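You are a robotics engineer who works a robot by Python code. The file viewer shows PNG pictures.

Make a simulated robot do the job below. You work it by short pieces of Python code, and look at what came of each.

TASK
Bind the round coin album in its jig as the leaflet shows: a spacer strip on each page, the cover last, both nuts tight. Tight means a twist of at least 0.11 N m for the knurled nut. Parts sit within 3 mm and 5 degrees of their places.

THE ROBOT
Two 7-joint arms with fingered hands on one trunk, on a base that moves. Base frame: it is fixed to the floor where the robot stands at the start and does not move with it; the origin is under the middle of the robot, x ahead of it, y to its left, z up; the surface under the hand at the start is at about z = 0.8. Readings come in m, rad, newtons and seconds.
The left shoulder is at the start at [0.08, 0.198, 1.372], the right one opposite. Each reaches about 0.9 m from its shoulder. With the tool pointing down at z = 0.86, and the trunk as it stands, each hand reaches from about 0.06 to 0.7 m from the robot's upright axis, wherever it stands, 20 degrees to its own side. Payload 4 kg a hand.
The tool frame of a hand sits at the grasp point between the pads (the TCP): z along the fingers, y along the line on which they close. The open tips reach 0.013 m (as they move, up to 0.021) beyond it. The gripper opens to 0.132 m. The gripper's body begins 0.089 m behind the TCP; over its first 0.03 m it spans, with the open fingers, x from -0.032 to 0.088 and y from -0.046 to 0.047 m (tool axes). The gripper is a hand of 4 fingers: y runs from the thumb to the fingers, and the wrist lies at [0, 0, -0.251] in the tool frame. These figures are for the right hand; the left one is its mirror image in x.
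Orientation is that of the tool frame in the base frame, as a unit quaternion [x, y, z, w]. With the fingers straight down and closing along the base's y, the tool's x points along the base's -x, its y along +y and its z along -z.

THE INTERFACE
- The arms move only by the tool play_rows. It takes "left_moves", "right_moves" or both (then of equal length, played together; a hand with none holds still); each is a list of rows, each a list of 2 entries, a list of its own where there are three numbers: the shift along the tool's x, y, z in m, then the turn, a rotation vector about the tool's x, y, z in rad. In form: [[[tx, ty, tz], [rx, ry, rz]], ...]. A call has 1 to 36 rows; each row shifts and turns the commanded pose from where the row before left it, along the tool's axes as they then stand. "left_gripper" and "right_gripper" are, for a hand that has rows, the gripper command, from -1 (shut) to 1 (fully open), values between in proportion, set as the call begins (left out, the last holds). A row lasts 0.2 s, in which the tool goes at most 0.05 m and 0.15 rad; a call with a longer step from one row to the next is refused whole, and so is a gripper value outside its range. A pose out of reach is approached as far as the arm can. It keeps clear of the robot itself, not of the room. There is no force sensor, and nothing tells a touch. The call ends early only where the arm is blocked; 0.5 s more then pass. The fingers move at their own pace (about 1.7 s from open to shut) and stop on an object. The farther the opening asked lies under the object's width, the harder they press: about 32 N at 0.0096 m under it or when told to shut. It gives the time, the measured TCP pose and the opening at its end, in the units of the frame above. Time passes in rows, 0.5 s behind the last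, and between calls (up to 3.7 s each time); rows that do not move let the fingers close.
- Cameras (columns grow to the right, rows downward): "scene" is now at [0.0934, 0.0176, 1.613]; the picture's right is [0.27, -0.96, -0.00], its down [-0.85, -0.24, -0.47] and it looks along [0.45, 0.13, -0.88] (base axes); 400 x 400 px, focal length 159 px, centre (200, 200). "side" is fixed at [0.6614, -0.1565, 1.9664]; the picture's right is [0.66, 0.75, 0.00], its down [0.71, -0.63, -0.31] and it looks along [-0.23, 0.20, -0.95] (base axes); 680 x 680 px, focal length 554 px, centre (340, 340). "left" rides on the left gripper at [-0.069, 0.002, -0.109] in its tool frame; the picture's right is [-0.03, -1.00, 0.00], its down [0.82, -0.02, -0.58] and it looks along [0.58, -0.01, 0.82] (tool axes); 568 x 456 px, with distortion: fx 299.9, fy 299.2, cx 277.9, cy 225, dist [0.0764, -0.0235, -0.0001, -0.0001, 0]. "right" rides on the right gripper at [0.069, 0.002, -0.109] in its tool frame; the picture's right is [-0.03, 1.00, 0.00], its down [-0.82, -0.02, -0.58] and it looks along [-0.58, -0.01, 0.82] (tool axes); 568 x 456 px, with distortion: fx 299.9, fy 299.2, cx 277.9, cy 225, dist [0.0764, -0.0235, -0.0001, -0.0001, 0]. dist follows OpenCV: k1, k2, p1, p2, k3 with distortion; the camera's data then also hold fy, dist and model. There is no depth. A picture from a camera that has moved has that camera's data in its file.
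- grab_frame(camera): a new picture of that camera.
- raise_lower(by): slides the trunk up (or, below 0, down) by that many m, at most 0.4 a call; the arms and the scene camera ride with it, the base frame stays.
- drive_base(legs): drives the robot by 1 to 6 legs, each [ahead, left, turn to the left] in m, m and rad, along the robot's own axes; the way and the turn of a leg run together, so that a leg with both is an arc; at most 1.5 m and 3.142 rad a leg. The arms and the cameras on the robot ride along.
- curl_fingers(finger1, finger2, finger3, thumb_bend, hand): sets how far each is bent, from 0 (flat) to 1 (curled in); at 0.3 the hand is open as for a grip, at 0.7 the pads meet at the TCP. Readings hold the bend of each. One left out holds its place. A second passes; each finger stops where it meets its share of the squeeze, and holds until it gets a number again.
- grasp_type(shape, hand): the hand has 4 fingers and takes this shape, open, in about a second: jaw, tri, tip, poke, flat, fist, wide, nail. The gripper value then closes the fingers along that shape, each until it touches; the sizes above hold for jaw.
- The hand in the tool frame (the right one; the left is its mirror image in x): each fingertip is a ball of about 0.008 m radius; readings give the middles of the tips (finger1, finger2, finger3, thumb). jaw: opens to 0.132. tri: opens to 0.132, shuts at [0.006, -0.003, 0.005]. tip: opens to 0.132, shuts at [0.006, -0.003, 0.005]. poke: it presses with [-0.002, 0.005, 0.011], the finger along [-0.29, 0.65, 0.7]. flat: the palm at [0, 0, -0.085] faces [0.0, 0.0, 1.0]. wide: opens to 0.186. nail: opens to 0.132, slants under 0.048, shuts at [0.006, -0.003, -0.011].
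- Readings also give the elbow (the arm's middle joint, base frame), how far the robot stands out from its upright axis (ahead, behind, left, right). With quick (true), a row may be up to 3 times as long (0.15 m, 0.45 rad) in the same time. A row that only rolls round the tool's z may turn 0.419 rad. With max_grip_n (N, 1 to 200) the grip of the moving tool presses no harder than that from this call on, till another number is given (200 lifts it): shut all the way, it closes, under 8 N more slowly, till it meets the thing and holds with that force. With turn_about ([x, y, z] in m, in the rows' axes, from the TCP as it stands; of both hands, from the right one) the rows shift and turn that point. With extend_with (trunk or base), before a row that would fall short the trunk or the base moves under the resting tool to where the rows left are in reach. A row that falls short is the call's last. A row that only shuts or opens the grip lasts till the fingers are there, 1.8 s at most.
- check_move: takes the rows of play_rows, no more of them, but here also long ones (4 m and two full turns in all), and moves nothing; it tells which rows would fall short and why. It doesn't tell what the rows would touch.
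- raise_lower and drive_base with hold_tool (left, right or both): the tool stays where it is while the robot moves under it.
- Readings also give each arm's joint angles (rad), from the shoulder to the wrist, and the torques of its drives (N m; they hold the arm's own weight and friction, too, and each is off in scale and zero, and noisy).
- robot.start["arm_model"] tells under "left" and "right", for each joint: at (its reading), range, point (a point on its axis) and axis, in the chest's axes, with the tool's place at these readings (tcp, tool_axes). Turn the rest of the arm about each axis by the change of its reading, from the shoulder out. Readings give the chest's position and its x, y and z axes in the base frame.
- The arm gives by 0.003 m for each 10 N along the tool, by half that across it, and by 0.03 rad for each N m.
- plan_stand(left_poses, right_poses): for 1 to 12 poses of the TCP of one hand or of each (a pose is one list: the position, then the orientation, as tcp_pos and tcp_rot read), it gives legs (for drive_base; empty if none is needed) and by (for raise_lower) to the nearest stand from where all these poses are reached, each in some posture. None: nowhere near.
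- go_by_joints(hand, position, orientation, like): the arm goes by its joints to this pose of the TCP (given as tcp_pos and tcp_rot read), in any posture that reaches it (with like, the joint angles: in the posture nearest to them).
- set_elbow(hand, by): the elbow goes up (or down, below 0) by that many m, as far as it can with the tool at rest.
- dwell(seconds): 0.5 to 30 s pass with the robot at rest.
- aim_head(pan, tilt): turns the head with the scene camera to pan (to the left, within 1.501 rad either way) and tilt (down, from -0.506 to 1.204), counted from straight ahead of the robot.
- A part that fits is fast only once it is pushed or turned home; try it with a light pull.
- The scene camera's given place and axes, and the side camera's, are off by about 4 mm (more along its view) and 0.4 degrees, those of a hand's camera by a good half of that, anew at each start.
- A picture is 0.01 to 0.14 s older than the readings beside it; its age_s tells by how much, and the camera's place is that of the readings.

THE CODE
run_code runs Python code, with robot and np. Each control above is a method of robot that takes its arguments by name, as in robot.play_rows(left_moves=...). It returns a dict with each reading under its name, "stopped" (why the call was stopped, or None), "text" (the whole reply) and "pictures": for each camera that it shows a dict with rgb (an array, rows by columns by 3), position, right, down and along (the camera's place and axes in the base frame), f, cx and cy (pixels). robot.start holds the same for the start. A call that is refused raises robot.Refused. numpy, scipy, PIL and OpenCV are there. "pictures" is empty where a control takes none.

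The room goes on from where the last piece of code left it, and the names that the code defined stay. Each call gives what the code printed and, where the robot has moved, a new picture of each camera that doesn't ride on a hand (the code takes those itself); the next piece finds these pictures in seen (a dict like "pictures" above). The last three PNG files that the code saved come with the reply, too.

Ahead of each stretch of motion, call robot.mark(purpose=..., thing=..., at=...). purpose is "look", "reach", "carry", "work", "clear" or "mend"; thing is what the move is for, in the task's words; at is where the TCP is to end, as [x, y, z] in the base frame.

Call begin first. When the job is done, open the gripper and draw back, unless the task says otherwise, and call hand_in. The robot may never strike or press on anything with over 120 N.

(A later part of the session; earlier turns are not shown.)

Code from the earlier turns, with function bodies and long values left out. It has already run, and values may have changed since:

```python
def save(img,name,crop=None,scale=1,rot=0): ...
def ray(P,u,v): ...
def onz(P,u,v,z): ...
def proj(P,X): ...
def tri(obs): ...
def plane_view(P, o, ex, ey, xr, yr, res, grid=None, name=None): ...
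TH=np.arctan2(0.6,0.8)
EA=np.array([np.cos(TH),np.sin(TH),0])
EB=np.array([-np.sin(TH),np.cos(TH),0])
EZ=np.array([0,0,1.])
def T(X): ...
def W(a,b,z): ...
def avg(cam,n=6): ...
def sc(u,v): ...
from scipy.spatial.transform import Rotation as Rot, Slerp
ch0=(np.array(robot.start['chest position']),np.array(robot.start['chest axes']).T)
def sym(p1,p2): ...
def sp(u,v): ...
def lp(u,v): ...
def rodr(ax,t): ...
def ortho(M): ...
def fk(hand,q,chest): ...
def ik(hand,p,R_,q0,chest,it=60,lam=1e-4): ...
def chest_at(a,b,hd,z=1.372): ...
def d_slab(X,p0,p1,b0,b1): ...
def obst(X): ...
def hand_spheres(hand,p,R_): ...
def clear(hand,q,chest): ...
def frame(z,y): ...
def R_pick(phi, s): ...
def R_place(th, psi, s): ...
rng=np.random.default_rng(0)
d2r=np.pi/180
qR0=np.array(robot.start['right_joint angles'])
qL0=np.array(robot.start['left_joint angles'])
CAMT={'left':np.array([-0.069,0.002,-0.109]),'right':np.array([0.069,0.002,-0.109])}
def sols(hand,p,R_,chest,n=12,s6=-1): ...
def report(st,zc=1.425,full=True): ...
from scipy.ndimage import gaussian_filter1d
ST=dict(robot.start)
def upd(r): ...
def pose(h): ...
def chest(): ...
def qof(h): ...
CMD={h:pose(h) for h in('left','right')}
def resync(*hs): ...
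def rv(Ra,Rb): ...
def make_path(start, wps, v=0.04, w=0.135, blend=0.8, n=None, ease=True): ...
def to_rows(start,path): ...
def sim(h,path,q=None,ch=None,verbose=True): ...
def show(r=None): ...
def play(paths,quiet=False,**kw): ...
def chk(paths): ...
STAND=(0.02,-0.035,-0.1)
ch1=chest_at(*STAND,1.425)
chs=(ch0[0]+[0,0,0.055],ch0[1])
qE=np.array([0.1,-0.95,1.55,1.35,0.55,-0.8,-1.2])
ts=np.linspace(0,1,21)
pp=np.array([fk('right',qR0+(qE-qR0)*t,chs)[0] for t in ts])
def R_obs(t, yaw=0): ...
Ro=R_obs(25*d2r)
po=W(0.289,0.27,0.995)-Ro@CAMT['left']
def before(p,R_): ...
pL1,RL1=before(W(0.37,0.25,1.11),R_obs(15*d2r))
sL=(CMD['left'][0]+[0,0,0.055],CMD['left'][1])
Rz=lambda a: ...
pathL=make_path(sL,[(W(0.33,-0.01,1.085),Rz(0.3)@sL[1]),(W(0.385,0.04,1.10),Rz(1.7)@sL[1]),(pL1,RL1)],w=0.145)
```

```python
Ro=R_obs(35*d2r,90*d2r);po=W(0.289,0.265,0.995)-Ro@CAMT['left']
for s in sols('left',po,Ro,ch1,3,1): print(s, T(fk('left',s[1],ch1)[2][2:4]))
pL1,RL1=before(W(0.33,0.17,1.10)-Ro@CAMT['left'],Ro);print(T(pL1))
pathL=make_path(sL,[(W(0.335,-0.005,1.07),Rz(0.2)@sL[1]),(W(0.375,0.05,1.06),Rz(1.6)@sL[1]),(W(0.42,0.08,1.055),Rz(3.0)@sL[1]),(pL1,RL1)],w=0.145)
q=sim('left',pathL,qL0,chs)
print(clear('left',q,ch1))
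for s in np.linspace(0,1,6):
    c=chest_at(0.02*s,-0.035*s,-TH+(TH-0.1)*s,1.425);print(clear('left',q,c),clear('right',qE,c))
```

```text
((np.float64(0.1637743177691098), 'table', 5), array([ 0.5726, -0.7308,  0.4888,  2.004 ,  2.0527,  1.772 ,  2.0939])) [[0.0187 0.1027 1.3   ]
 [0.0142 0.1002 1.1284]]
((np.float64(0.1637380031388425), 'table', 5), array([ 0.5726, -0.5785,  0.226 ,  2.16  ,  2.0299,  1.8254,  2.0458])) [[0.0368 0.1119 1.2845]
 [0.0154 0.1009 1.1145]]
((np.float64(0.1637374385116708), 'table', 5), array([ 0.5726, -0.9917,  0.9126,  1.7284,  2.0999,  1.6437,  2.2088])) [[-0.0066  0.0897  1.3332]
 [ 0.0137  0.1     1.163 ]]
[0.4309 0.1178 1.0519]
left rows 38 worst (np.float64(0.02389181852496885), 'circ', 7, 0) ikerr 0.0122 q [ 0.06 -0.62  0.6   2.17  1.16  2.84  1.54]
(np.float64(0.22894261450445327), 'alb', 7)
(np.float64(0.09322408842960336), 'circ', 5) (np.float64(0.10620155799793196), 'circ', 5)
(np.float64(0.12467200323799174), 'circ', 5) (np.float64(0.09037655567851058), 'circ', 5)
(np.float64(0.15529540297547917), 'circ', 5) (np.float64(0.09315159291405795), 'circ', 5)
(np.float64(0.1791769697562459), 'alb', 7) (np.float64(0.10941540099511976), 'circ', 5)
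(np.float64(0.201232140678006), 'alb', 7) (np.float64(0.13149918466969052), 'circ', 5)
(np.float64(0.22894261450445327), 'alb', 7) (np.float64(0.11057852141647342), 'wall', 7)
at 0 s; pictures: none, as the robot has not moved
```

```python
STAND=(-0.04,-0.06,0.2);ch1=chest_at(*STAND,1.425)
for nm,p,R_ in [('cover',W(0.56,-0.35,0.925),R_pick(-10*d2r,1)),('green',W(0.56,-0.46,0.925),R_pick(-10*d2r,1)),('sp1',W(0.56,-0.49,0.85),R_pick(6*d2r,1)),('sp2',W(0.56,-0.52,0.85),R_pick(8*d2r,1)),('sp4',W(0.56,-0.58,0.85),R_pick(15*d2r,1)),('pls8',W(0.289,0.245,0.86),R_place(30*d2r,8*d2r,1)),('plp',W(0.289,0.175,0.88),R_place(28*d2r,10*d2r,-1)),('pre',W(0.56,-0.41,1.03),R_pick(-10*d2r,1)),('nut1',W(0.643,-0.276,0.82),frame(0.35*EA+0.2*EB-EZ,EB)),('nut2',W(0.342,-0.69,0.82),frame(-EZ,EB)),('post',W(0.29,0.255,0.86),frame(-EZ,-EA))]:
    s=sols('right',p,R_,ch1,10);print(nm,[ (round(float(x[0][0]),3),x[0][1],x[0][2],np.round(x[1],2)) for x in (s[:1]+s[-1:])])
for s in sols('left',po,Ro,ch1,3,1): print(s, (fk('left',s[1],ch1)[2][2:4]-ch1[0])@ch1[1])
pathL=make_path(sL,[(W(0.325,-0.03,1.073),Rz(0.2)@sL[1]),(W(0.35,0.01,1.07),Rz(1.5)@sL[1]),(W(0.37,0.02,1.068),Rz(2.9)@sL[1])],w=0.148)
q=sim('left',pathL,qL0,chs);print(T(fk('left',q,ch1)[0]))
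for s in np.linspace(0,1,7):
    c=chest_at(STAND[0]*s,STAND[1]*s,-TH+(TH+STAND[2])*s,1.425);print(clear('left',q,c),clear('right',qE,c))
```

```text
cover [(0.042, 'wall', 15, array([ 0.41,  0.43,  0.65,  0.43,  0.67, -2.07, -1.08])), (0.041, 'wall', 15, array([ 0.41,  0.47,  0.47,  0.64,  0.73, -2.18, -1.02]))]
green [(0.042, 'wall', 15, array([ 0.6 ,  0.85, -0.09,  0.79,  0.65, -2.11, -1.25])), (0.041, 'wall', 15, array([ 0.6 ,  0.73,  0.24,  0.51,  0.6 , -2.02, -1.3 ]))]
sp1 [(0.04, 'circ', 10, array([ 0.7 ,  0.49,  0.35,  0.54,  0.5 , -1.54, -1.64])), (0.022, 'circ', 10, array([ 0.7 ,  0.71, -0.21,  0.96,  0.54, -1.64, -1.59]))]
sp2 [(0.043, 'circ', 11, array([ 0.76,  0.56,  0.3 ,  0.5 ,  0.5 , -1.47, -1.73])), (0.029, 'circ', 10, array([ 0.76,  0.74, -0.19,  0.88,  0.54, -1.56, -1.69]))]
sp4 [(0.031, 'car', 4, array([ 0.89,  0.68,  0.24,  0.34,  0.53, -1.25, -1.99])), (0.031, 'circ', 11, array([ 0.89,  0.84, -0.22,  0.73,  0.56, -1.35, -1.93]))]
pls8 [(0.05, 'table', 4, array([-0.79,  0.1 , -0.23,  1.48,  1.  , -0.57, -0.95])), (0.05, 'table', 4, array([-0.79, -0.11,  0.2 ,  1.23,  1.04, -0.55, -1.  ]))]
plp [(0.018, 'circ', 15, array([-0.66, -0.67,  1.07,  0.76,  1.46, -0.54,  1.63])), (0.018, 'circ', 15, array([-0.66, -0.27,  0.12,  1.52,  1.14, -0.65,  2.07]))]
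pre [(0.042, 'wall', 15, array([ 0.52,  0.54,  0.53,  0.77,  1.07, -2.68, -0.78])), (0.041, 'wall', 15, array([ 0.52,  0.58,  0.39,  0.9 ,  1.16, -2.78, -0.69]))]
nut1 [(0.017, 'circ', 10, array([ 0.37,  0.42,  0.33,  0.54,  0.61, -1.18, -1.57])), (0.0, 'circ', 10, array([ 0.37,  0.65, -0.24,  0.96,  0.63, -1.27, -1.52]))]
nut2 [(0.052, 'circ', 12, array([ 1.24,  0.63,  0.14,  0.49,  0.44, -1.51, -2.17])), (0.049, 'circ', 12, array([ 1.24,  0.75, -0.16,  0.73,  0.46, -1.57, -2.15]))]
post [(0.1, 'table', 4, array([-0.96,  0.65,  0.08,  0.7 ,  0.53, -1.72, -1.45])), (0.1, 'table', 4, array([-0.96,  0.65,  0.08,  0.71,  0.53, -1.72, -1.45]))]
((np.float64(0.16378282811277436), 'table', 5), array([ 0.1033, -0.0206, -0.1589,  2.0821,  1.8614,  2.0649,  2.01  ])) [[ 0.0759  0.1972 -0.1677]
 [ 0.0815  0.1978 -0.3394]]
((np.float64(0.16375911803562818), 'table', 5), array([ 0.1035, -0.4268,  0.6145,  1.6211,  1.9268,  1.9492,  2.1236])) [[ 0.0102  0.1904 -0.1528]
 [ 0.0766  0.1973 -0.311 ]]
((np.float64(0.16374694019679473), 'table', 5), array([ 0.1035, -0.3102,  0.3967,  1.765 ,  1.8986,  2.0012,  2.0729])) [[ 0.0283  0.1923 -0.1598]
 [ 0.0786  0.1975 -0.3239]]
left rows 23 worst (np.float64(0.023949685998202526), 'circ', 7, 0) ikerr 0.0125 q [ 0.19 -1.13  1.37  1.83  1.86  2.84 -0.14]
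[0.1932 0.231  1.0615]
(np.float64(0.08831702119172735), 'circ', 7) (np.float64(0.10620155799793196), 'circ', 5)
(np.float64(0.12486285915898593), 'circ', 7) (np.float64(0.09015316028099615), 'circ', 5)
(np.float64(0.16273956860630553), 'circ', 7) (np.float64(0.09334763722843645), 'circ', 5)
(np.float64(0.2014203028666201), 'circ', 7) (np.float64(0.10759663303799769), 'circ', 5)
(np.float64(0.23953891834927532), 'circ', 4) (np.float64(0.12387278158309445), 'circ', 5)
(np.float64(0.27792458659700414), 'circ', 4) (np.float64(0.1297540260576431), 'wall', 7)
(np.float64(0.29268442999631594), 'wallL', 4) (np.float64(0.11799024585447995), 'wall', 7)
at 0 s; pictures: none, as the robot has not moved
```

```python
robot.mark(purpose='reach',thing='blue page',at=[float(x) for x in W(0.56,-0.41,1.03)])
r=upd(robot.raise_lower(by=0.053));resync();show(r)
sL=CMD['left']
RLa=Rot.from_rotvec([0,-0.10,0]).as_matrix()
pathL=make_path(sL,[(W(0.34,-0.03,1.068),Rz(0.25)@sL[1]),(W(0.37,0.005,1.058),Rz(1.5)@sL[1]),(W(0.40,0.01,1.055),RLa@Rz(2.9)@sL[1])],w=0.148)
q=sim('left',pathL)
n=len(pathL);s=np.linspace(0,1,n+1)[1:];s=s*s*(3-2*s)
qa=qof('right');f0=fk('right',qa,chest())
pathR=[]
for t in s:
    f=fk('right',qa+(qE-qa)*0.5*t,chest());pathR.append((f[0]-f0[0]+CMD['right'][0],f[1]@f0[1].T@CMD['right'][1]))
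rows=np.array(to_rows(CMD['right'],pathR));print(np.linalg.norm(rows,axis=2).max(0))
chk({'left':pathL,'right':pathR})
```

```text
left tab [ 0.3042 -0.0897  1.0749] err mm [0. 0. 0.] mrad [0. 0. 0.] w 0.1323 q [-0.38 -1.18  1.6   1.63  1.89  2.82 -2.44] clr (np.float64(0.02556621809017639), 'circ', 7)
right tab [ 0.191  -0.3388  1.075 ] err mm [0. 0. 0.] mrad [0. 0. 0.] w 0.1319 q [-0.15 -0.99  1.65  1.39  1.89  2.81  0.48] clr (np.float64(0.11379649550332918), 'circ', 7)
t 1.2 chest [ 0.0016 -0.0006  1.4218]
left rows 23 worst (np.float64(0.01899174752962194), 'circ', 7, 1) ikerr 0.0088 q [ 0.23 -0.94  1.17  1.91  1.89  2.84 -0.17]
[0.0333 0.172 ]
left hand would fall short: row 11, 12, 13, 14, 15, 16, 17, 18, 19, 20, 21, 22, 23 (row 11: the arm would meet the robot's body; short by 0.003 m and 0.07 rad; no clear posture reaches the last pose from here; it does with the base 0.071 m ahead and 0.071 to the left; it does with the tool turned by [0.244, -0.07, 0.017] rad about the base axes; with extend_with the robot looks for a place from which the rows are in reach)
left fingertips at the last pose, as now bent (base frame): [[0.279, 0.181, 1.048], [0.314, 0.172, 1.051], [0.349, 0.316, 1.055], [0.315, 0.325, 1.052]]
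right fingertips at the last pose, as now bent (base frame): [[0.451, -0.427, 1.394], [0.463, -0.432, 1.36], [0.572, -0.
at 1 s; pictures: scene, side
```

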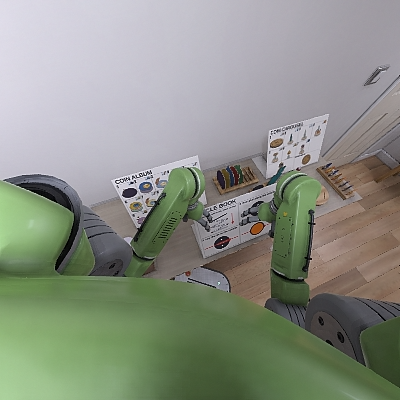

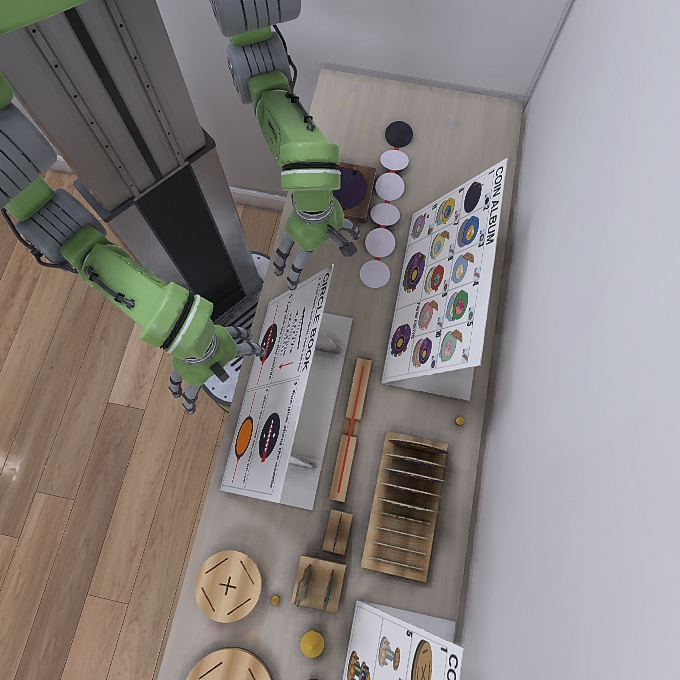

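```python
Rx=lambda a:Rot.from_euler('x',a).as_matrix()
pathL=make_path(sL,[(np.array([0.30,0.17,1.07]),Rx(0.15)@Rz(0.25)@sL[1]),(np.array([0.32,0.225,1.065]),Rx(0.28)@Rz(1.5)@sL[1]),(np.array([0.345,0.26,1.06]),RLa@Rx(0.36)@Rz(2.9)@sL[1])],w=0.148)
q=sim('left',pathL)
n=len(pathL);u=np.linspace(0,1,n+1)[1:];s=0.5*u+0.5*u*u*(3-2*u)
pathR=[]
for t in s:
    f=fk('right',qa+(qE-qa)*0.5*t,chest());pathR.append((f[0]-f0[0]+CMD['right'][0],f[1]@f0[1].T@CMD['right'][1]))
rows=np.array(to_rows(CMD['right'],pathR));print(np.linalg.norm(rows,axis=2).max(0))
r=chk({'left':pathL,'right':pathR})
```

```text
left rows 23 worst (np.float64(0.015514098960472032), 'circ', 7, 1) ikerr 0.0094 q [-0.11 -0.8   1.12  1.83  1.44  2.84 -0.03]
[0.0279 0.1436]
left hand would fall short: row 3 (row 3: joint 2, 6 at its end (1 is at the shoulder); short by 0.012 m and 0.07 rad; another posture of the arm reaches the last pose; with extend_with the robot looks for a place from which the rows are in reach)
left fingertips at the last pose, as now bent (base frame): [[0.313, 0.199, 1.029], [0.348, 0.191, 1.03], [0.378, 0.325, 1.084], [0.343, 0.333, 1.084]]
right fingertips at the last pose, as now bent (base frame): [[0.45, -0.427, 1.394], [0.463, -0.432, 1.36], [0.572, -0.335, 1.387], [0.559, -0.33, 1.42]]
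at 1 s; pictures: scene, side
```

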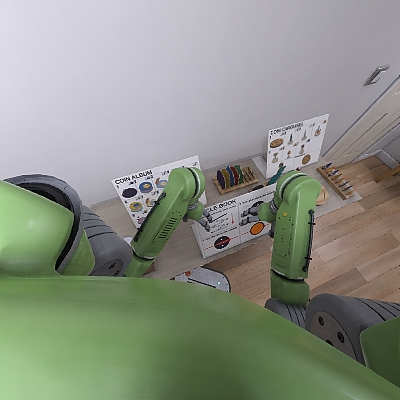

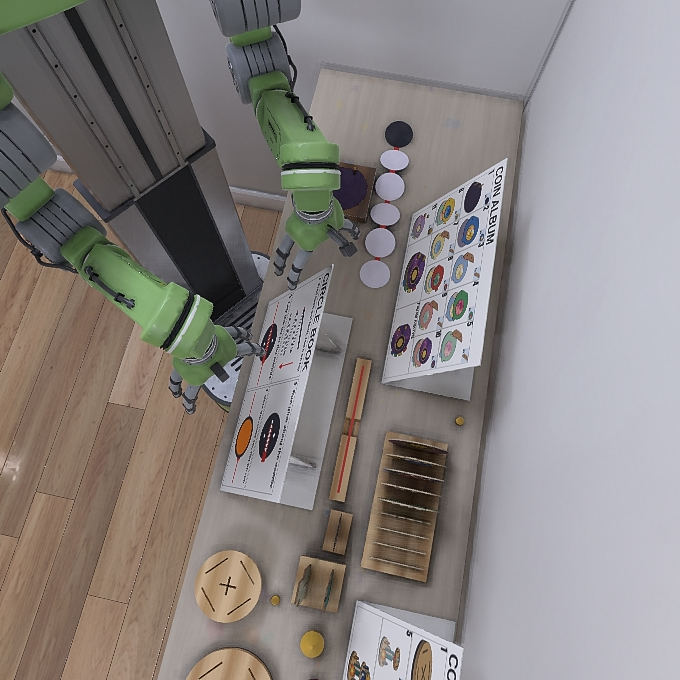

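```python
def resample(start,dense,v=0.04,w=0.135,n=None,ease=0.9):
    Ps=[start[0]]+[d[0] for d in dense];Rs=[start[1]]+[d[1] for d in dense]
    c=[0]
    for i in range(1,len(Ps)):
        r=rv(Rs[i-1],Rs[i]);c.append(c[-1]+max(np.linalg.norm(Ps[i]-Ps[i-1])/v,np.linalg.norm(r)/w,1e-6))
    c=np.array(c);L=c[-1];N=n or int(np.ceil(L+ease*2))
    tt=np.linspace(0,N,N*20+1);ramp=min(max(N-L,1e-3),N/2) if n is None else min(max(N-L,1e-3),3,N/2)
    vel=np.clip(np.minimum(tt,N-tt)/ramp,0,1);s=np.r_[0,np.cumsum((vel[1:]+vel[:-1])/2)];s=s/s[-1]*L
    s=np.clip(s[20::20],0,L);sl=Slerp(c,Rot.from_matrix(np.array(Rs)));Ps=np.array(Ps)
    return [(np.array([np.interp(x,c,Ps[:,k]) for k in range(3)]),sl(x).as_matrix()) for x in s]
def jpath(h,qs,**kw):
    qs=[qof(h)]+[np.array(q,float) for q in qs];ch=chest();f0=fk(h,qs[0],ch);dense=[]
    for a,b in zip(qs[:-1],qs[1:]):
        for t in np.linspace(0,1,31)[1:]:
            f=fk(h,a+(b-a)*t,ch);dense.append((f[0]-f0[0]+CMD[h][0],f[1]@f0[1].T@CMD[h][1]))
    return resample(CMD[h],dense,**kw)
pathL=jpath('left',[[-0.25,-1.1,1.55,1.6,1.8,2.65,-2.0],[-0.08,-0.85,1.25,1.65,1.75,2.5,-0.1]],w=0.145)
print(np.array([T(p) for p,R_ in pathL])[::3],T(pathL[-1][1].T))
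q=sim('left',pathL);print(T(fk('left',q,ch1)[0]))
pathR=jpath('right',[qa+(qE-qa)*0.5],w=0.145,n=max(21,len(pathL)))
r=chk({'left':pathL,'right':pathR})
```

```text
[[ 0.309  -0.0881  1.0744]
 [ 0.3633 -0.0655  1.0718]
 [ 0.3937 -0.0487  1.0677]
 [ 0.4094 -0.039   1.0612]
 [ 0.4249 -0.0286  1.0553]
 [ 0.4402 -0.0177  1.05  ]
 [ 0.4536 -0.0074  1.0458]] [[ 0.3392 -0.934  -0.1117]
 [-0.8876 -0.2785 -0.3668]
 [ 0.3115  0.2236 -0.9236]]
left rows 20 worst (np.float64(0.01658300498590426), 'circ', 7, 2) ikerr 0.0026 q [-0.09 -0.58  0.87  1.9   1.43  2.84 -0.45]
[0.266  0.2746 1.049 ]
every row is in reach
left fingertips at the last pose, as now bent (base frame): [[0.313, 0.224, 1.017], [0.343, 0.204, 1.013], [0.423, 0.316, 1.067], [0.394, 0.335, 1.071]]
right fingertips at the last pose, as now bent (base frame): [[0.451, -0.427, 1.394], [0.463, -0.432, 1.361], [0.572, -0.335, 1.387], [0.559, -0.33, 1.42]]
at 1 s; pictures: scene, side
```

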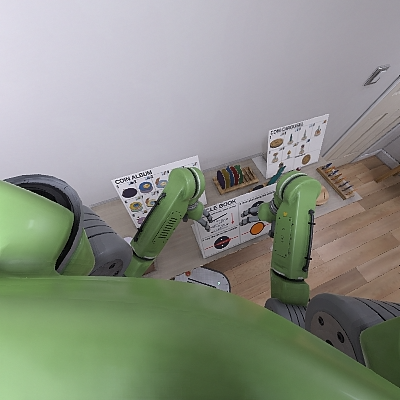

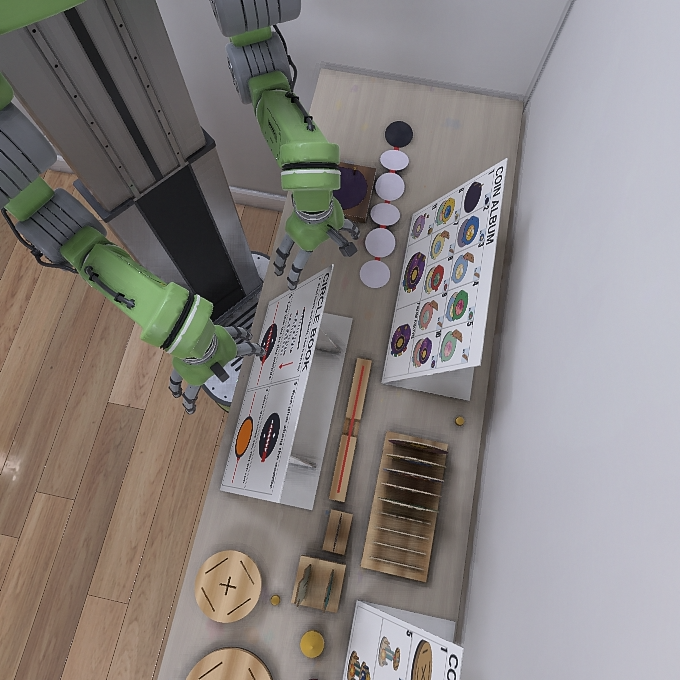

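```python
OPEN={'left':0.132,'right':0.132}
def hand_spheres(hand,p,R_):
    sx=1 if hand=='right' else -1;o=OPEN[hand]/2+0.008
    L=[([0,0,-0.251],.047),([0,0,-0.21],.042),([0,0,-0.17],.04),([0,0,-0.135],.042),([0,0,-0.1],.052),([sx*0.072,0,-0.112],.024),([sx*0.045,0,-0.135],.018),([0,0,-0.07],.04)]
    for x in(-.018,.018):
        for s in(-1,1):
            for t,r in((0,.008),(.25,.011),(.5,.012),(.75,.013)):
                L.append(([x,s*(o*(1-t)+0.035*t+0.012*np.sin(np.pi*t)),0.005-0.095*t],r))
    return [p+R_@np.array(c) for c,r in L],[r for c,r in L]
def clear(hand,q,chest,table=False):
    p,R_,pts,axs=fk(hand,q,chest);C,r=hand_spheres(hand,p,R_)
    for t in np.linspace(0,1,8): C.append(pts[3]+(pts[5]-pts[3])*t);r.append(0.066 if t==0 else 0.05)
    for t in (0,.5): C.append(pts[2]+(pts[3]-pts[2])*t);r.append(0.075 if t==0 else 0.05)
    o=obst(T(np.array(C)));r=np.array(r)
    if not table: o['table'][7:24]+=0.1
    k=min(o,key=lambda k:(o[k]-r).min());return round(float((o[k]-r).min()),3),k,int((o[k]-r).argmin())
tb=W(STAND[0],STAND[1],0)[:2];turn=TH+STAND[2]
def arc_leg(d,turn):
    # body-frame way of an arc whose chord is d
    h=turn/2;k=h/np.sin(h);c,s=np.cos(-h),np.sin(-h);return [k*(c*d[0]-s*d[1]),k*(s*d[0]+c*d[1]),turn]
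leg=arc_leg(tb-np.array(ST['robot x, y, heading'][:2]),turn);print(tb,leg)
for s in np.linspace(0,1,13):
    c=chest_at(STAND[0]*s,STAND[1]*s,-TH+(TH+STAND[2])*s,1.423);print(round(s,2),clear('left',qof('left'),c),clear('right',qE,c),T(fk('left',qof('left'),c)[0]))
```

```text
[ 0.004 -0.072] [np.float64(-0.030331020972417695), np.float64(-0.0696149293729094), np.float64(0.8435011087932844)]
0.0 (0.038, 'circ', 7) (0.096, 'circ', 16) [ 0.3042 -0.0891  1.0776]
0.08 (0.038, 'circ', 8) (0.09, 'circ', 17) [ 0.3063 -0.0725  1.0776]
0.17 (0.033, 'circ', 8) (0.088, 'circ', 5) [ 0.307  -0.0556  1.0776]
0.25 (0.029, 'circ', 8) (0.088, 'circ', 5) [ 0.3061 -0.0385  1.0776]
0.33 (0.027, 'circ', 8) (0.091, 'circ', 5) [ 0.3036 -0.0212  1.0776]
0.42 (0.03, 'circ', 8) (0.098, 'circ', 5) [ 0.2996 -0.0039  1.0776]
0.5 (0.041, 'circ', 8) (0.106, 'circ', 5) [0.294  0.0132 1.0776]
0.58 (0.055, 'circ', 8) (0.114, 'circ', 5) [0.2868 0.0302 1.0776]
0.67 (0.072, 'circ', 8) (0.113, 'wall', 12) [0.2781 0.0468 1.0776]
0.75 (0.089, 'circ', 8) (0.104, 'wall', 12) [0.268  0.063  1.0776]
0.83 (0.107, 'circ', 8) (0.094, 'wall', 8) [0.2563 0.0786 1.0776]
0.92 (0.125, 'circ', 8) (0.082, 'wall', 8) [0.2432 0.0937 1.0776]
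1.0 (0.143, 'circ', 8) (0.074, 'wall', 8) [0.2288 0.108  1.0776]
at 1 s; pictures: none, as the robot has not moved
```

```python
pathR=jpath('right',[qa+(qE-qa)*0.5],w=0.145,v=0.045)
sim('right',pathR)
r=play({'right':pathR})
if not r['stopped']:
    f=fk('right',qE,chest())
    try:
        r=upd(robot.go_by_joints(hand='right',position=[float(x) for x in f[0]],orientation=[float(x) for x in Rot.from_matrix(f[1]).as_quat()],like=[float(x) for x in qE]))
        CMD['right']=(f[0],f[1]);show(r)
    except robot.Refused as e: print('refused',e)
```

```text
right rows 21 worst (0.066, 'circ', 12, 0) ikerr 0.0001 q [-0.02 -0.95  1.58  1.38  1.23  1.   -0.37]
left tab [ 0.3041 -0.0897  1.075 ] err mm [-0.1 -0.   0.1] mrad [-0.  2. -0.] w 0.1323 q [-0.38 -1.17  1.59  1.63  1.87  2.83 -2.46] clr (0.037, 'circ', 7)
right tab [ 0.1808 -0.6071  1.3887] err mm [-0.8  0.8  1.6] mrad [-0. -1.  2.] w 0.1319 q [-0.02 -0.87  1.46  1.48  1.28  1.   -0.45] clr (0.232, 'circ', 31)
t 6.4 chest [ 0.0015 -0.0007  1.4219]
left tab [ 0.3042 -0.0896  1.075 ] err mm [-0.1  0.1  0.1] mrad [-0.  2. -0.] w 0.1323 q [-0.38 -1.16  1.58  1.64  1.88  2.83 -2.46] clr (0.038, 'circ', 7)
right tab [ 0.3644 -0.5194  1.2182] err mm [-1.4 -0.   0.4] mrad [-1.  1.  3.] w 0.1319 q [ 0.1  -0.92  1.51  1.38  0.55 -0.82 -1.19] clr (0.097, 'circ', 16)
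t 9.1 chest [ 0.001  -0.0003  1.425 ]
at 9 s; pictures: scene, side
```

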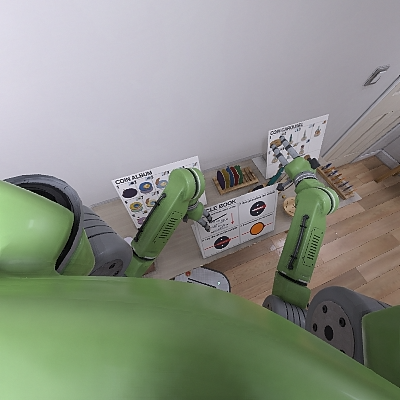

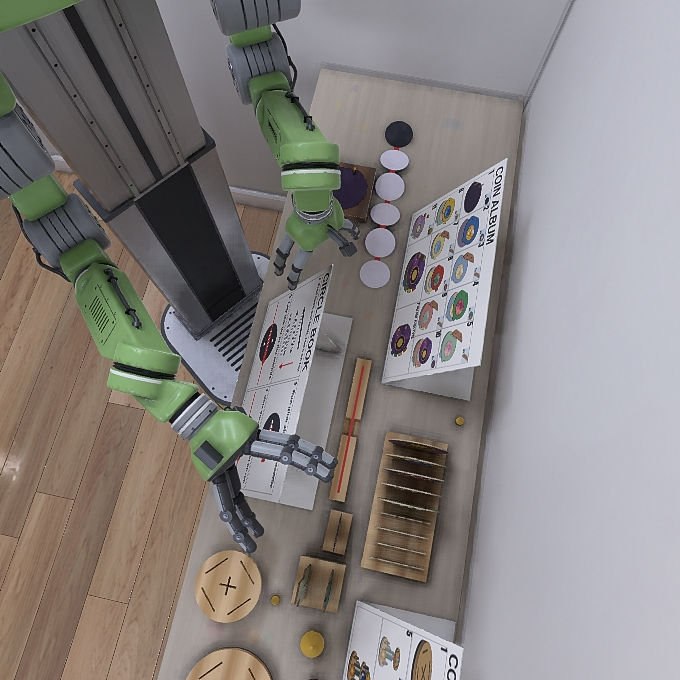

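```python
Rpre=avg('right',2)
r=upd(robot.drive_base(legs=[[float(x) for x in leg]]));resync();show(r);print(ST['robot x, y, heading'],tb,turn)
L1=avg('left',3);R1=avg('right',3)
save(L1['rgb'],'a.png',None,2);save(R1['rgb'],'b.png',None,2);save(Rpre['rgb'],'c.png',None,2)
```

```text
left tab [0.226  0.1086 1.0776] err mm [0. 0. 0.] mrad [0. 0. 0.] w 0.1323 q [-0.38 -1.16  1.57  1.64  1.88  2.83 -2.46] clr (0.145, 'circ', 8)
right tab [ 0.588  -0.1289  1.2181] err mm [0. 0. 0.] mrad [0. 0. 0.] w 0.1319 q [ 0.1  -0.92  1.51  1.38  0.55 -0.81 -1.19] clr (0.076, 'wall', 8)
t 11.5 chest [-0.0424 -0.0604  1.4245]
[-0.0001, -0.0726, 0.849] [ 0.004 -0.072] 0.8435011087932844
at 12 s; pictures: scene, side, a.png, b.png, c.png
```

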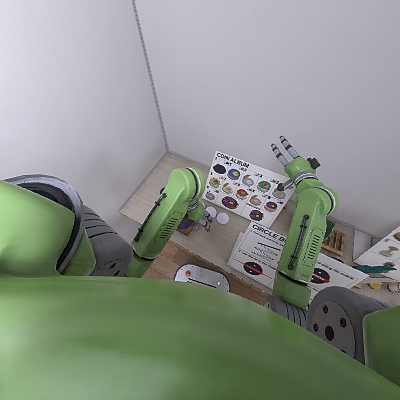

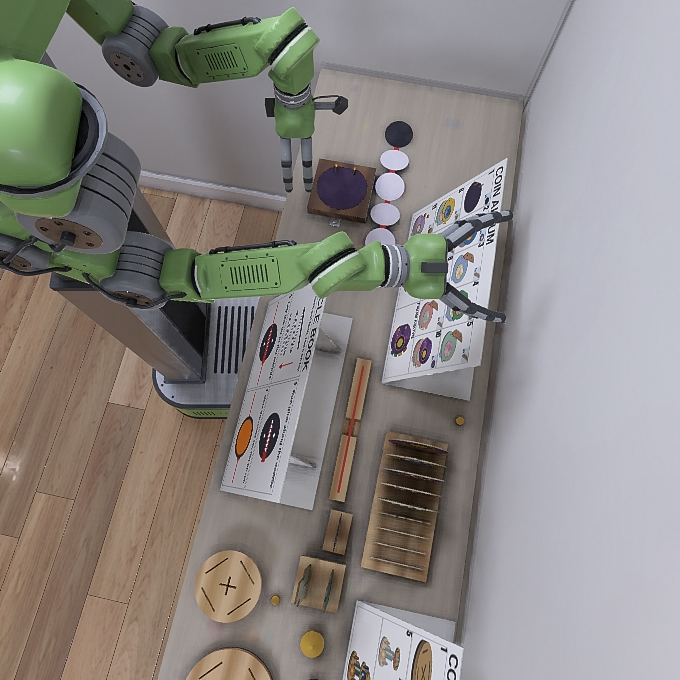

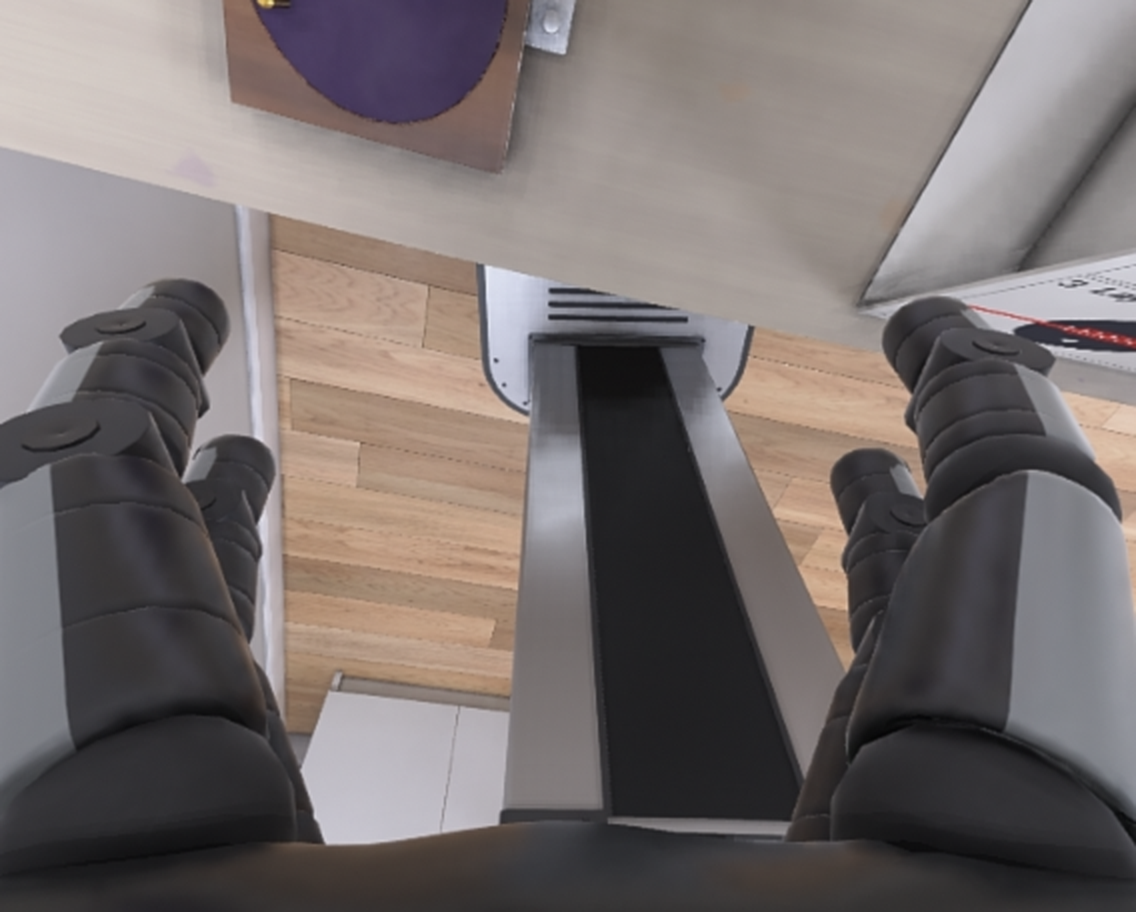

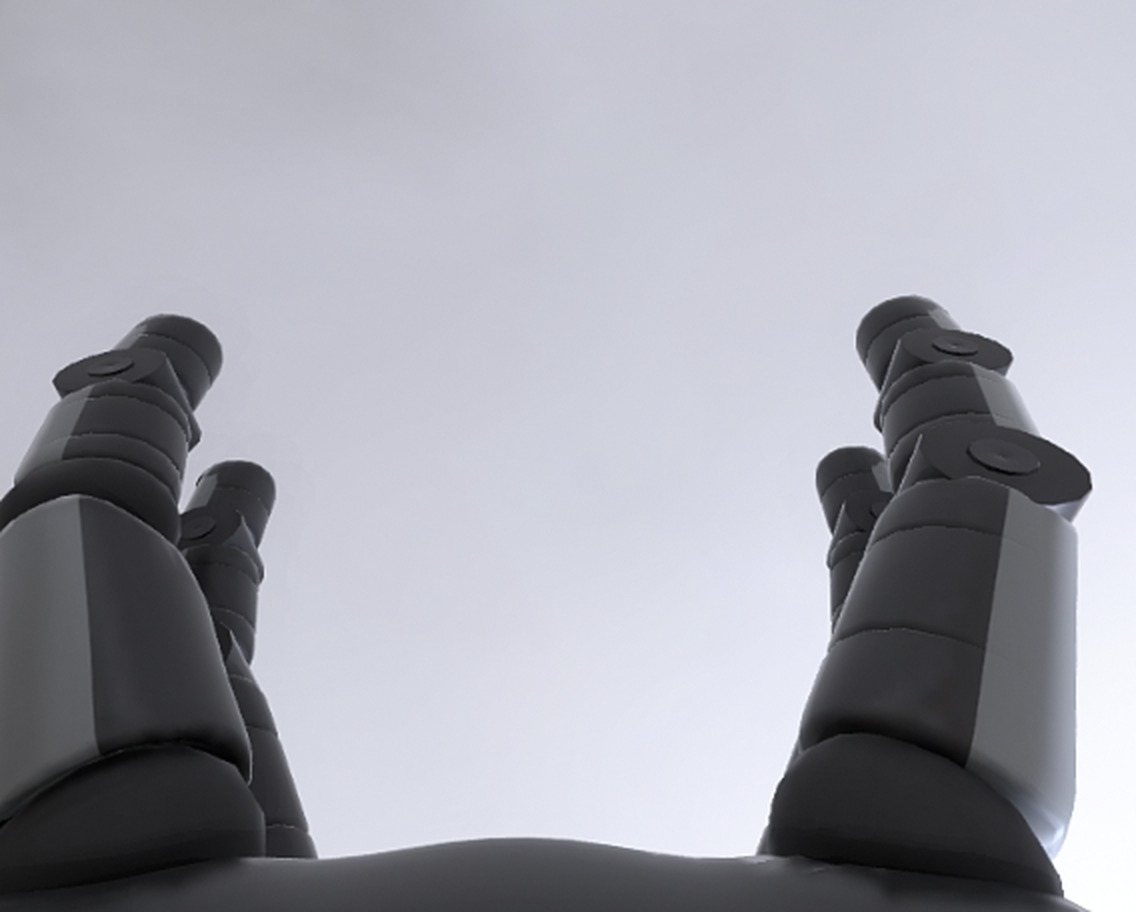

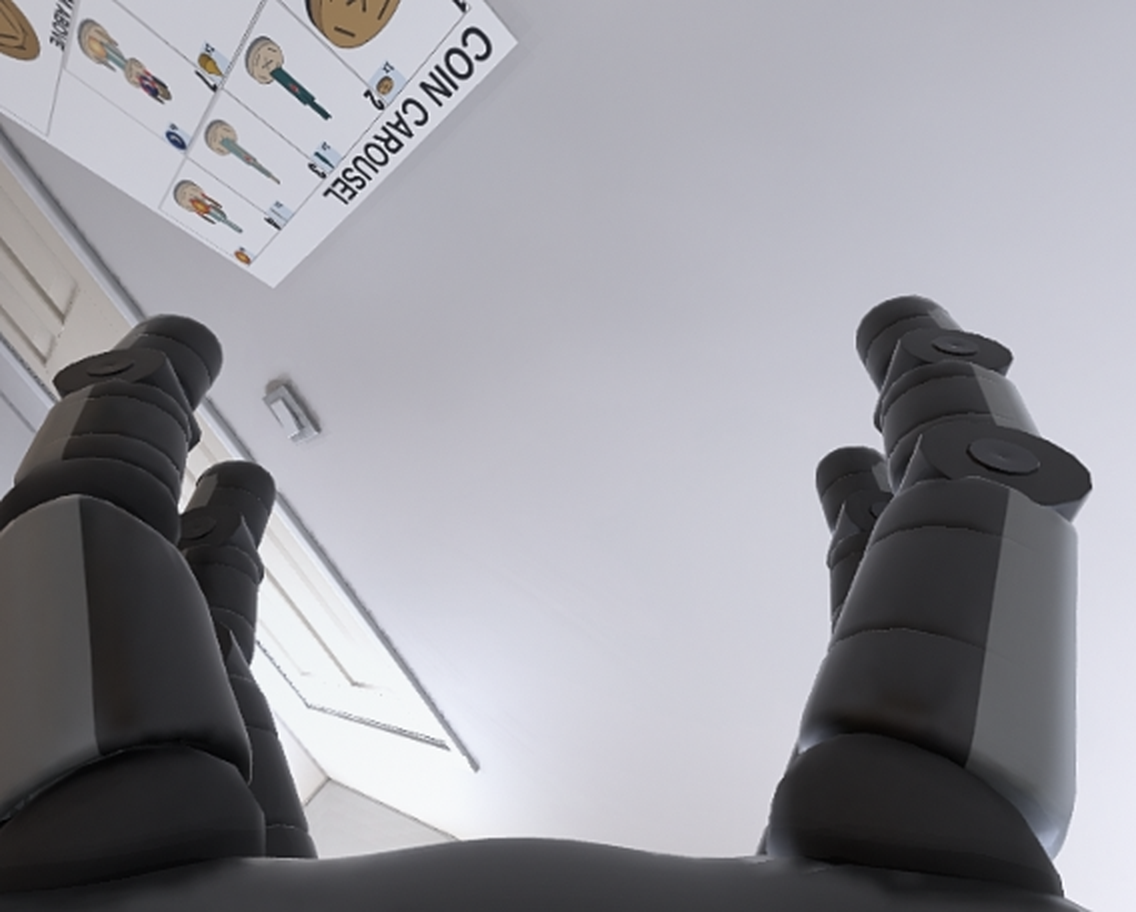

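```python
def hand_spheres(hand,p,R_):
    sx=1 if hand=='right' else -1;o=OPEN[hand]/2+0.008
    L=[([0,0,-0.251],.047),([0,0,-0.21],.042),([-sx*0.012,0,-0.165],.045),([0,0,-0.135],.042),([0,0,-0.1],.052),([sx*0.072,0,-0.112],.024),([sx*0.045,0,-0.135],.018),([0,0,-0.07],.04)]
    for x in(-.018,.018):
        for s in(-1,1):
            for t,r in((0,.008),(.25,.011),(.5,.012),(.75,.013)):
                L.append(([x,s*(o*(1-t)+0.035*t+0.012*np.sin(np.pi*t)),0.005-0.095*t],r))
    return [p+R_@np.array(c) for c,r in L],[r for c,r in L]
def near(h,p,R_,q0=None):
    q,e=ik(h,p,R_,qof(h) if q0 is None else q0,chest(),it=150);return q,e
Ra=R_obs(8*d2r,80*d2r);pa=W(0.275,0.135,1.07)-Ra@CAMT['left']
qa,e=near('left',pa,Ra,[0,-0.5,0.8,1.6,1.8,2.4,1.7]);print(qa,e,T(pa))
def jto(h,p,R_,q0=None,via=(),**kw):
    q,e=near(h,p,R_,q0)
    qs=[qof(h)]+[np.array(v,float) for v in via]+[q];ch=chest();f0=fk(h,qs[0],ch);f1=fk(h,q,ch);dense=[]
    dp0=CMD[h][0]-f0[0];dr0=rv(f0[1],CMD[h][1]);dp1=p-f1[0];dr1=rv(f1[1],R_);M=len(qs)-1
    for j,(a,b) in enumerate(zip(qs[:-1],qs[1:])):
        for t in np.linspace(0,1,31)[1:]:
            f=fk(h,a+(b-a)*t,ch);s=(j+t)/M
            dense.append((f[0]+dp0*(1-s)+dp1*s,f[1]@Rot.from_rotvec(dr0*(1-s)+dr1*s).as_matrix()))
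    if e>1e-3: print('IK ERR',e)
    return resample(CMD[h],dense,**kw),q
pathL,_=jto('left',pa,Ra,qa,w=0.148);sim('left',pathL);print(np.array([T(p) for p,R_ in pathL])[::4])
pr,Rr=W(0.545,-0.335,1.03),R_pick(-4*d2r,1)
pathR,q=jto('right',pr,Rr,[0.4,0.3,0.6,0.9,1.0,-2.5,-0.8],w=0.12);print(q);sim('right',pathR);print(np.array([T(p) for p,R_ in pathR])[::2])
r=chk({'left':pathL,'right':pathR})
```

```text
[-0.0896 -0.5254  0.8     1.721   1.9747  2.5495  1.7704] 6.988287050191996e-07 [0.2875 0.2176 0.9717]
left rows 32 worst (0.144, 'circ', 8, 0) ikerr 0.0027 q [-0.09 -0.26  0.34  2.01  1.72  2.83  1.51]
[[0.2263 0.1092 1.0768]
 [0.2324 0.1208 1.0618]
 [0.2401 0.1344 1.0452]
 [0.2482 0.1484 1.0294]
 [0.2568 0.163  1.0145]
 [0.2656 0.1782 1.0006]
 [0.2747 0.194  0.9878]
 [0.2838 0.2106 0.9761]]
[ 0.4043  0.2193  0.8067  0.9129  1.1201 -2.6848 -0.6387]
right rows 14 worst (-0.005, 'alb', 8, 5) ikerr 0.0001 q [ 0.4   0.11  1.38  0.2   0.76 -2.19 -1.  ]
[[ 0.5889 -0.1296  1.2106]
 [ 0.5929 -0.1377  1.156 ]
 [ 0.5905 -0.1547  1.0965]
 [ 0.5815 -0.1815  1.0515]
 [ 0.5684 -0.2206  1.0243]
 [ 0.5546 -0.274   1.0175]
 [ 0.5459 -0.3274  1.0277]]
every row is in reach
left fingertips at the last pose, as now bent (base frame): [[0.172, 0.365, 0.963], [0.155, 0.396, 0.968], [0.024, 0.329, 0.968], [0.04, 0.297, 0.963]]
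right fingertips at the last pose, as now bent (base frame): [[0.578, 0.108, 1.026], [0.607, 0.129, 1.023], [0.695, 0.011, 1.024], [0.666, -0.011, 1.026]]
at 12 s; pictures: scene, side
```

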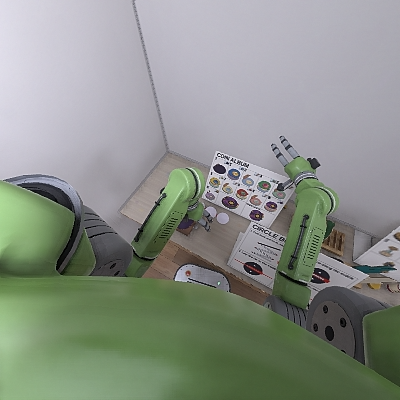

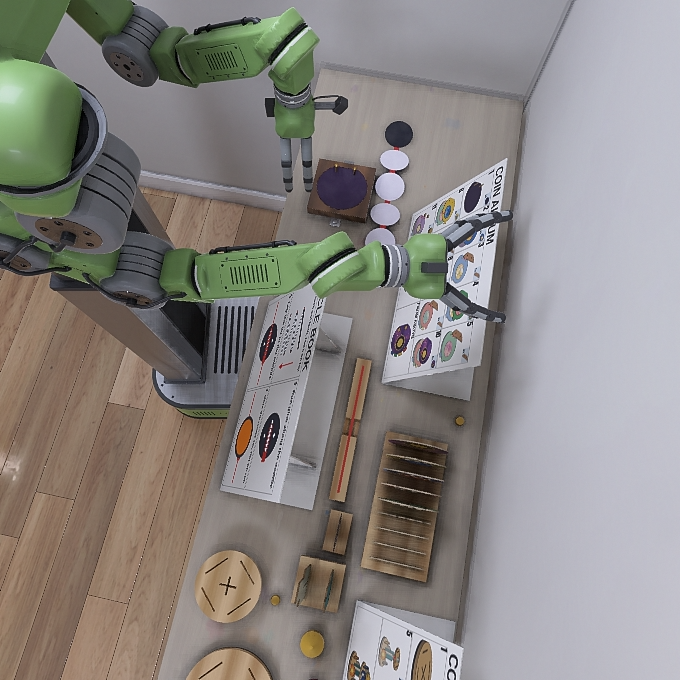

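```python
pathR,q=jto('right',pr,Rr,[0.4,0.3,0.6,0.9,1.0,-2.5,-0.8],via=[[0.40,-0.6,1.3,1.25,0.7,-1.4,-1.0]],w=0.12,n=22);sim('right',pathR);print(np.array([T(p) for p,R_ in pathR])[::3])
print(np.linalg.norm(np.array(to_rows(CMD['right'],pathR)),axis=2).max(0))
r=chk({'left':pathL,'right':pathR})
```

```text
right rows 22 worst (-0.007, 'alb', 12, 13) ikerr 0.0001 q [ 0.4   0.11  1.38  0.2   0.76 -2.19 -1.  ]
[[ 0.5888 -0.1317  1.2147]
 [ 0.5963 -0.174   1.1682]
 [ 0.5943 -0.2342  1.1138]
 [ 0.5832 -0.2659  1.0663]
 [ 0.5701 -0.2694  1.0318]
 [ 0.5562 -0.2851  1.0161]
 [ 0.5465 -0.3149  1.0204]
 [ 0.545  -0.335   1.03  ]]
[0.0271 0.0814]
every row is in reach
left fingertips at the last pose, as now bent (base frame): [[0.172, 0.365, 0.963], [0.155, 0.396, 0.968], [0.024, 0.329, 0.968], [0.04, 0.297, 0.963]]
right fingertips at the last pose, as now bent (base frame): [[0.578, 0.108, 1.026], [0.607, 0.129, 1.024], [0.695, 0.011, 1.024], [0.666, -0.011, 1.027]]
at 12 s; pictures: scene, side
```

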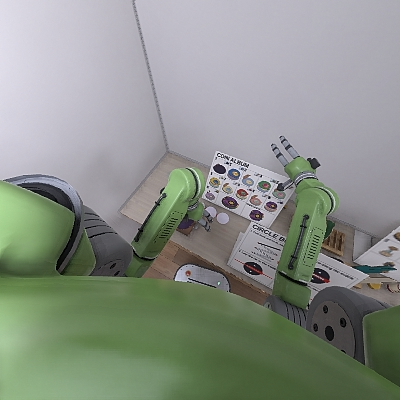

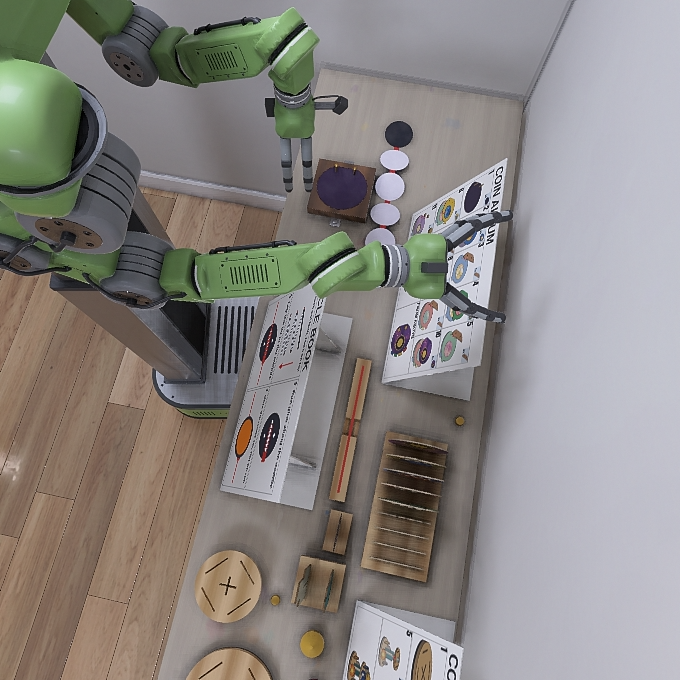

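```python
def gval(w): return float(np.clip(2*w/0.132-1,-1,1))
pr=W(0.545,-0.345,1.03)
pathR=make_path(CMD['right'],[(W(0.57,-0.31,1.15),R_pick(35*d2r,1)),(pr,Rr)],v=0.025,w=0.08,blend=1.5)
sim('right',pathR)
def worst(h,path):
    q=qof(h);ch=chest();w=9
    for p,R_ in path:
        q,e=ik(h,p,R_,q,ch);w=min(w,clear(h,q,ch)[0])
    return w
r=chk({'left':pathL,'right':pathR})
if worst('right',pathR)>0.02 and r['text'].startswith('every row'):
    r=play({'left':pathL,'right':pathR},right_gripper=gval(0.08));OPEN['right']=0.08
    L2=avg('left',3);R2=avg('right',3)
    save(L2['rgb'],'a.png',None,2);save(R2['rgb'],'b.png',None,2)
```

```text
right rows 23 worst (0.033, 'alb', 12, 18) ikerr 0.0002 q [ 0.42  0.12  1.32  0.27  0.78 -2.23 -0.99]
every row is in reach
left fingertips at the last pose, as now bent (base frame): [[0.172, 0.365, 0.963], [0.155, 0.396, 0.968], [0.024, 0.329, 0.968], [0.04, 0.297, 0.963]]
right fingertips at the last pose, as now bent (base frame): [[0.584, 0.1, 1.026], [0.613, 0.122, 1.024], [0.701, 0.003, 1.024], [0.673, -0.019, 1.026]]
STOPPED stopped in row 4 (right hand): the arm was blocked (arm near the robot's body); the commanded pose is now the measured one | time: 13.2
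left_tcp_pos: [0.1136, 0.2251, 1.0727]
left_tcp_rot: [-0.457, 0.889, -0.001, -0.001]
left_grip_width: 0.1323
left_shape: jaw
left_bend: [0.3, 0.3, 0.3, 0.3]
left_fingertips: [[-0.0174, 0.0739, 0.0046], [0.0176, 0.0737, 0.005], [0.0174, -0.074, 0.0051], [-0.018, -0.0731, 0.0049]]
left_joint angles: [-0.37, -1.168, 1.597, 1.632, 1.843, 2.866, -2.402]
left_joint torques: [0.46, 1.79, 9.62,
left tab [0.2259 0.1119 1.0727] err mm [-0.   3.3 -4.9] mrad [   1.    3. -100.] w 0.1323 q [-0.37 -1.17  1.6   1.63  1.84  2.87 -2.4 ] clr (0.147, 'circ', 8)
right tab [ 0.5884 -0.1347  1.215 ] err mm [ 0.4 -5.8 -3.1] mrad [ 20.  20. -14.] w 0.0873 q [ 0.12 -0.72  1.26  1.58  0.57 -1.02 -1.08] clr (0.075, 'wall', 8)
t 13.2 chest [-0.0408 -0.0597  1.4154]
at 13 s; pictures: scene, side, a.png, b.png
```

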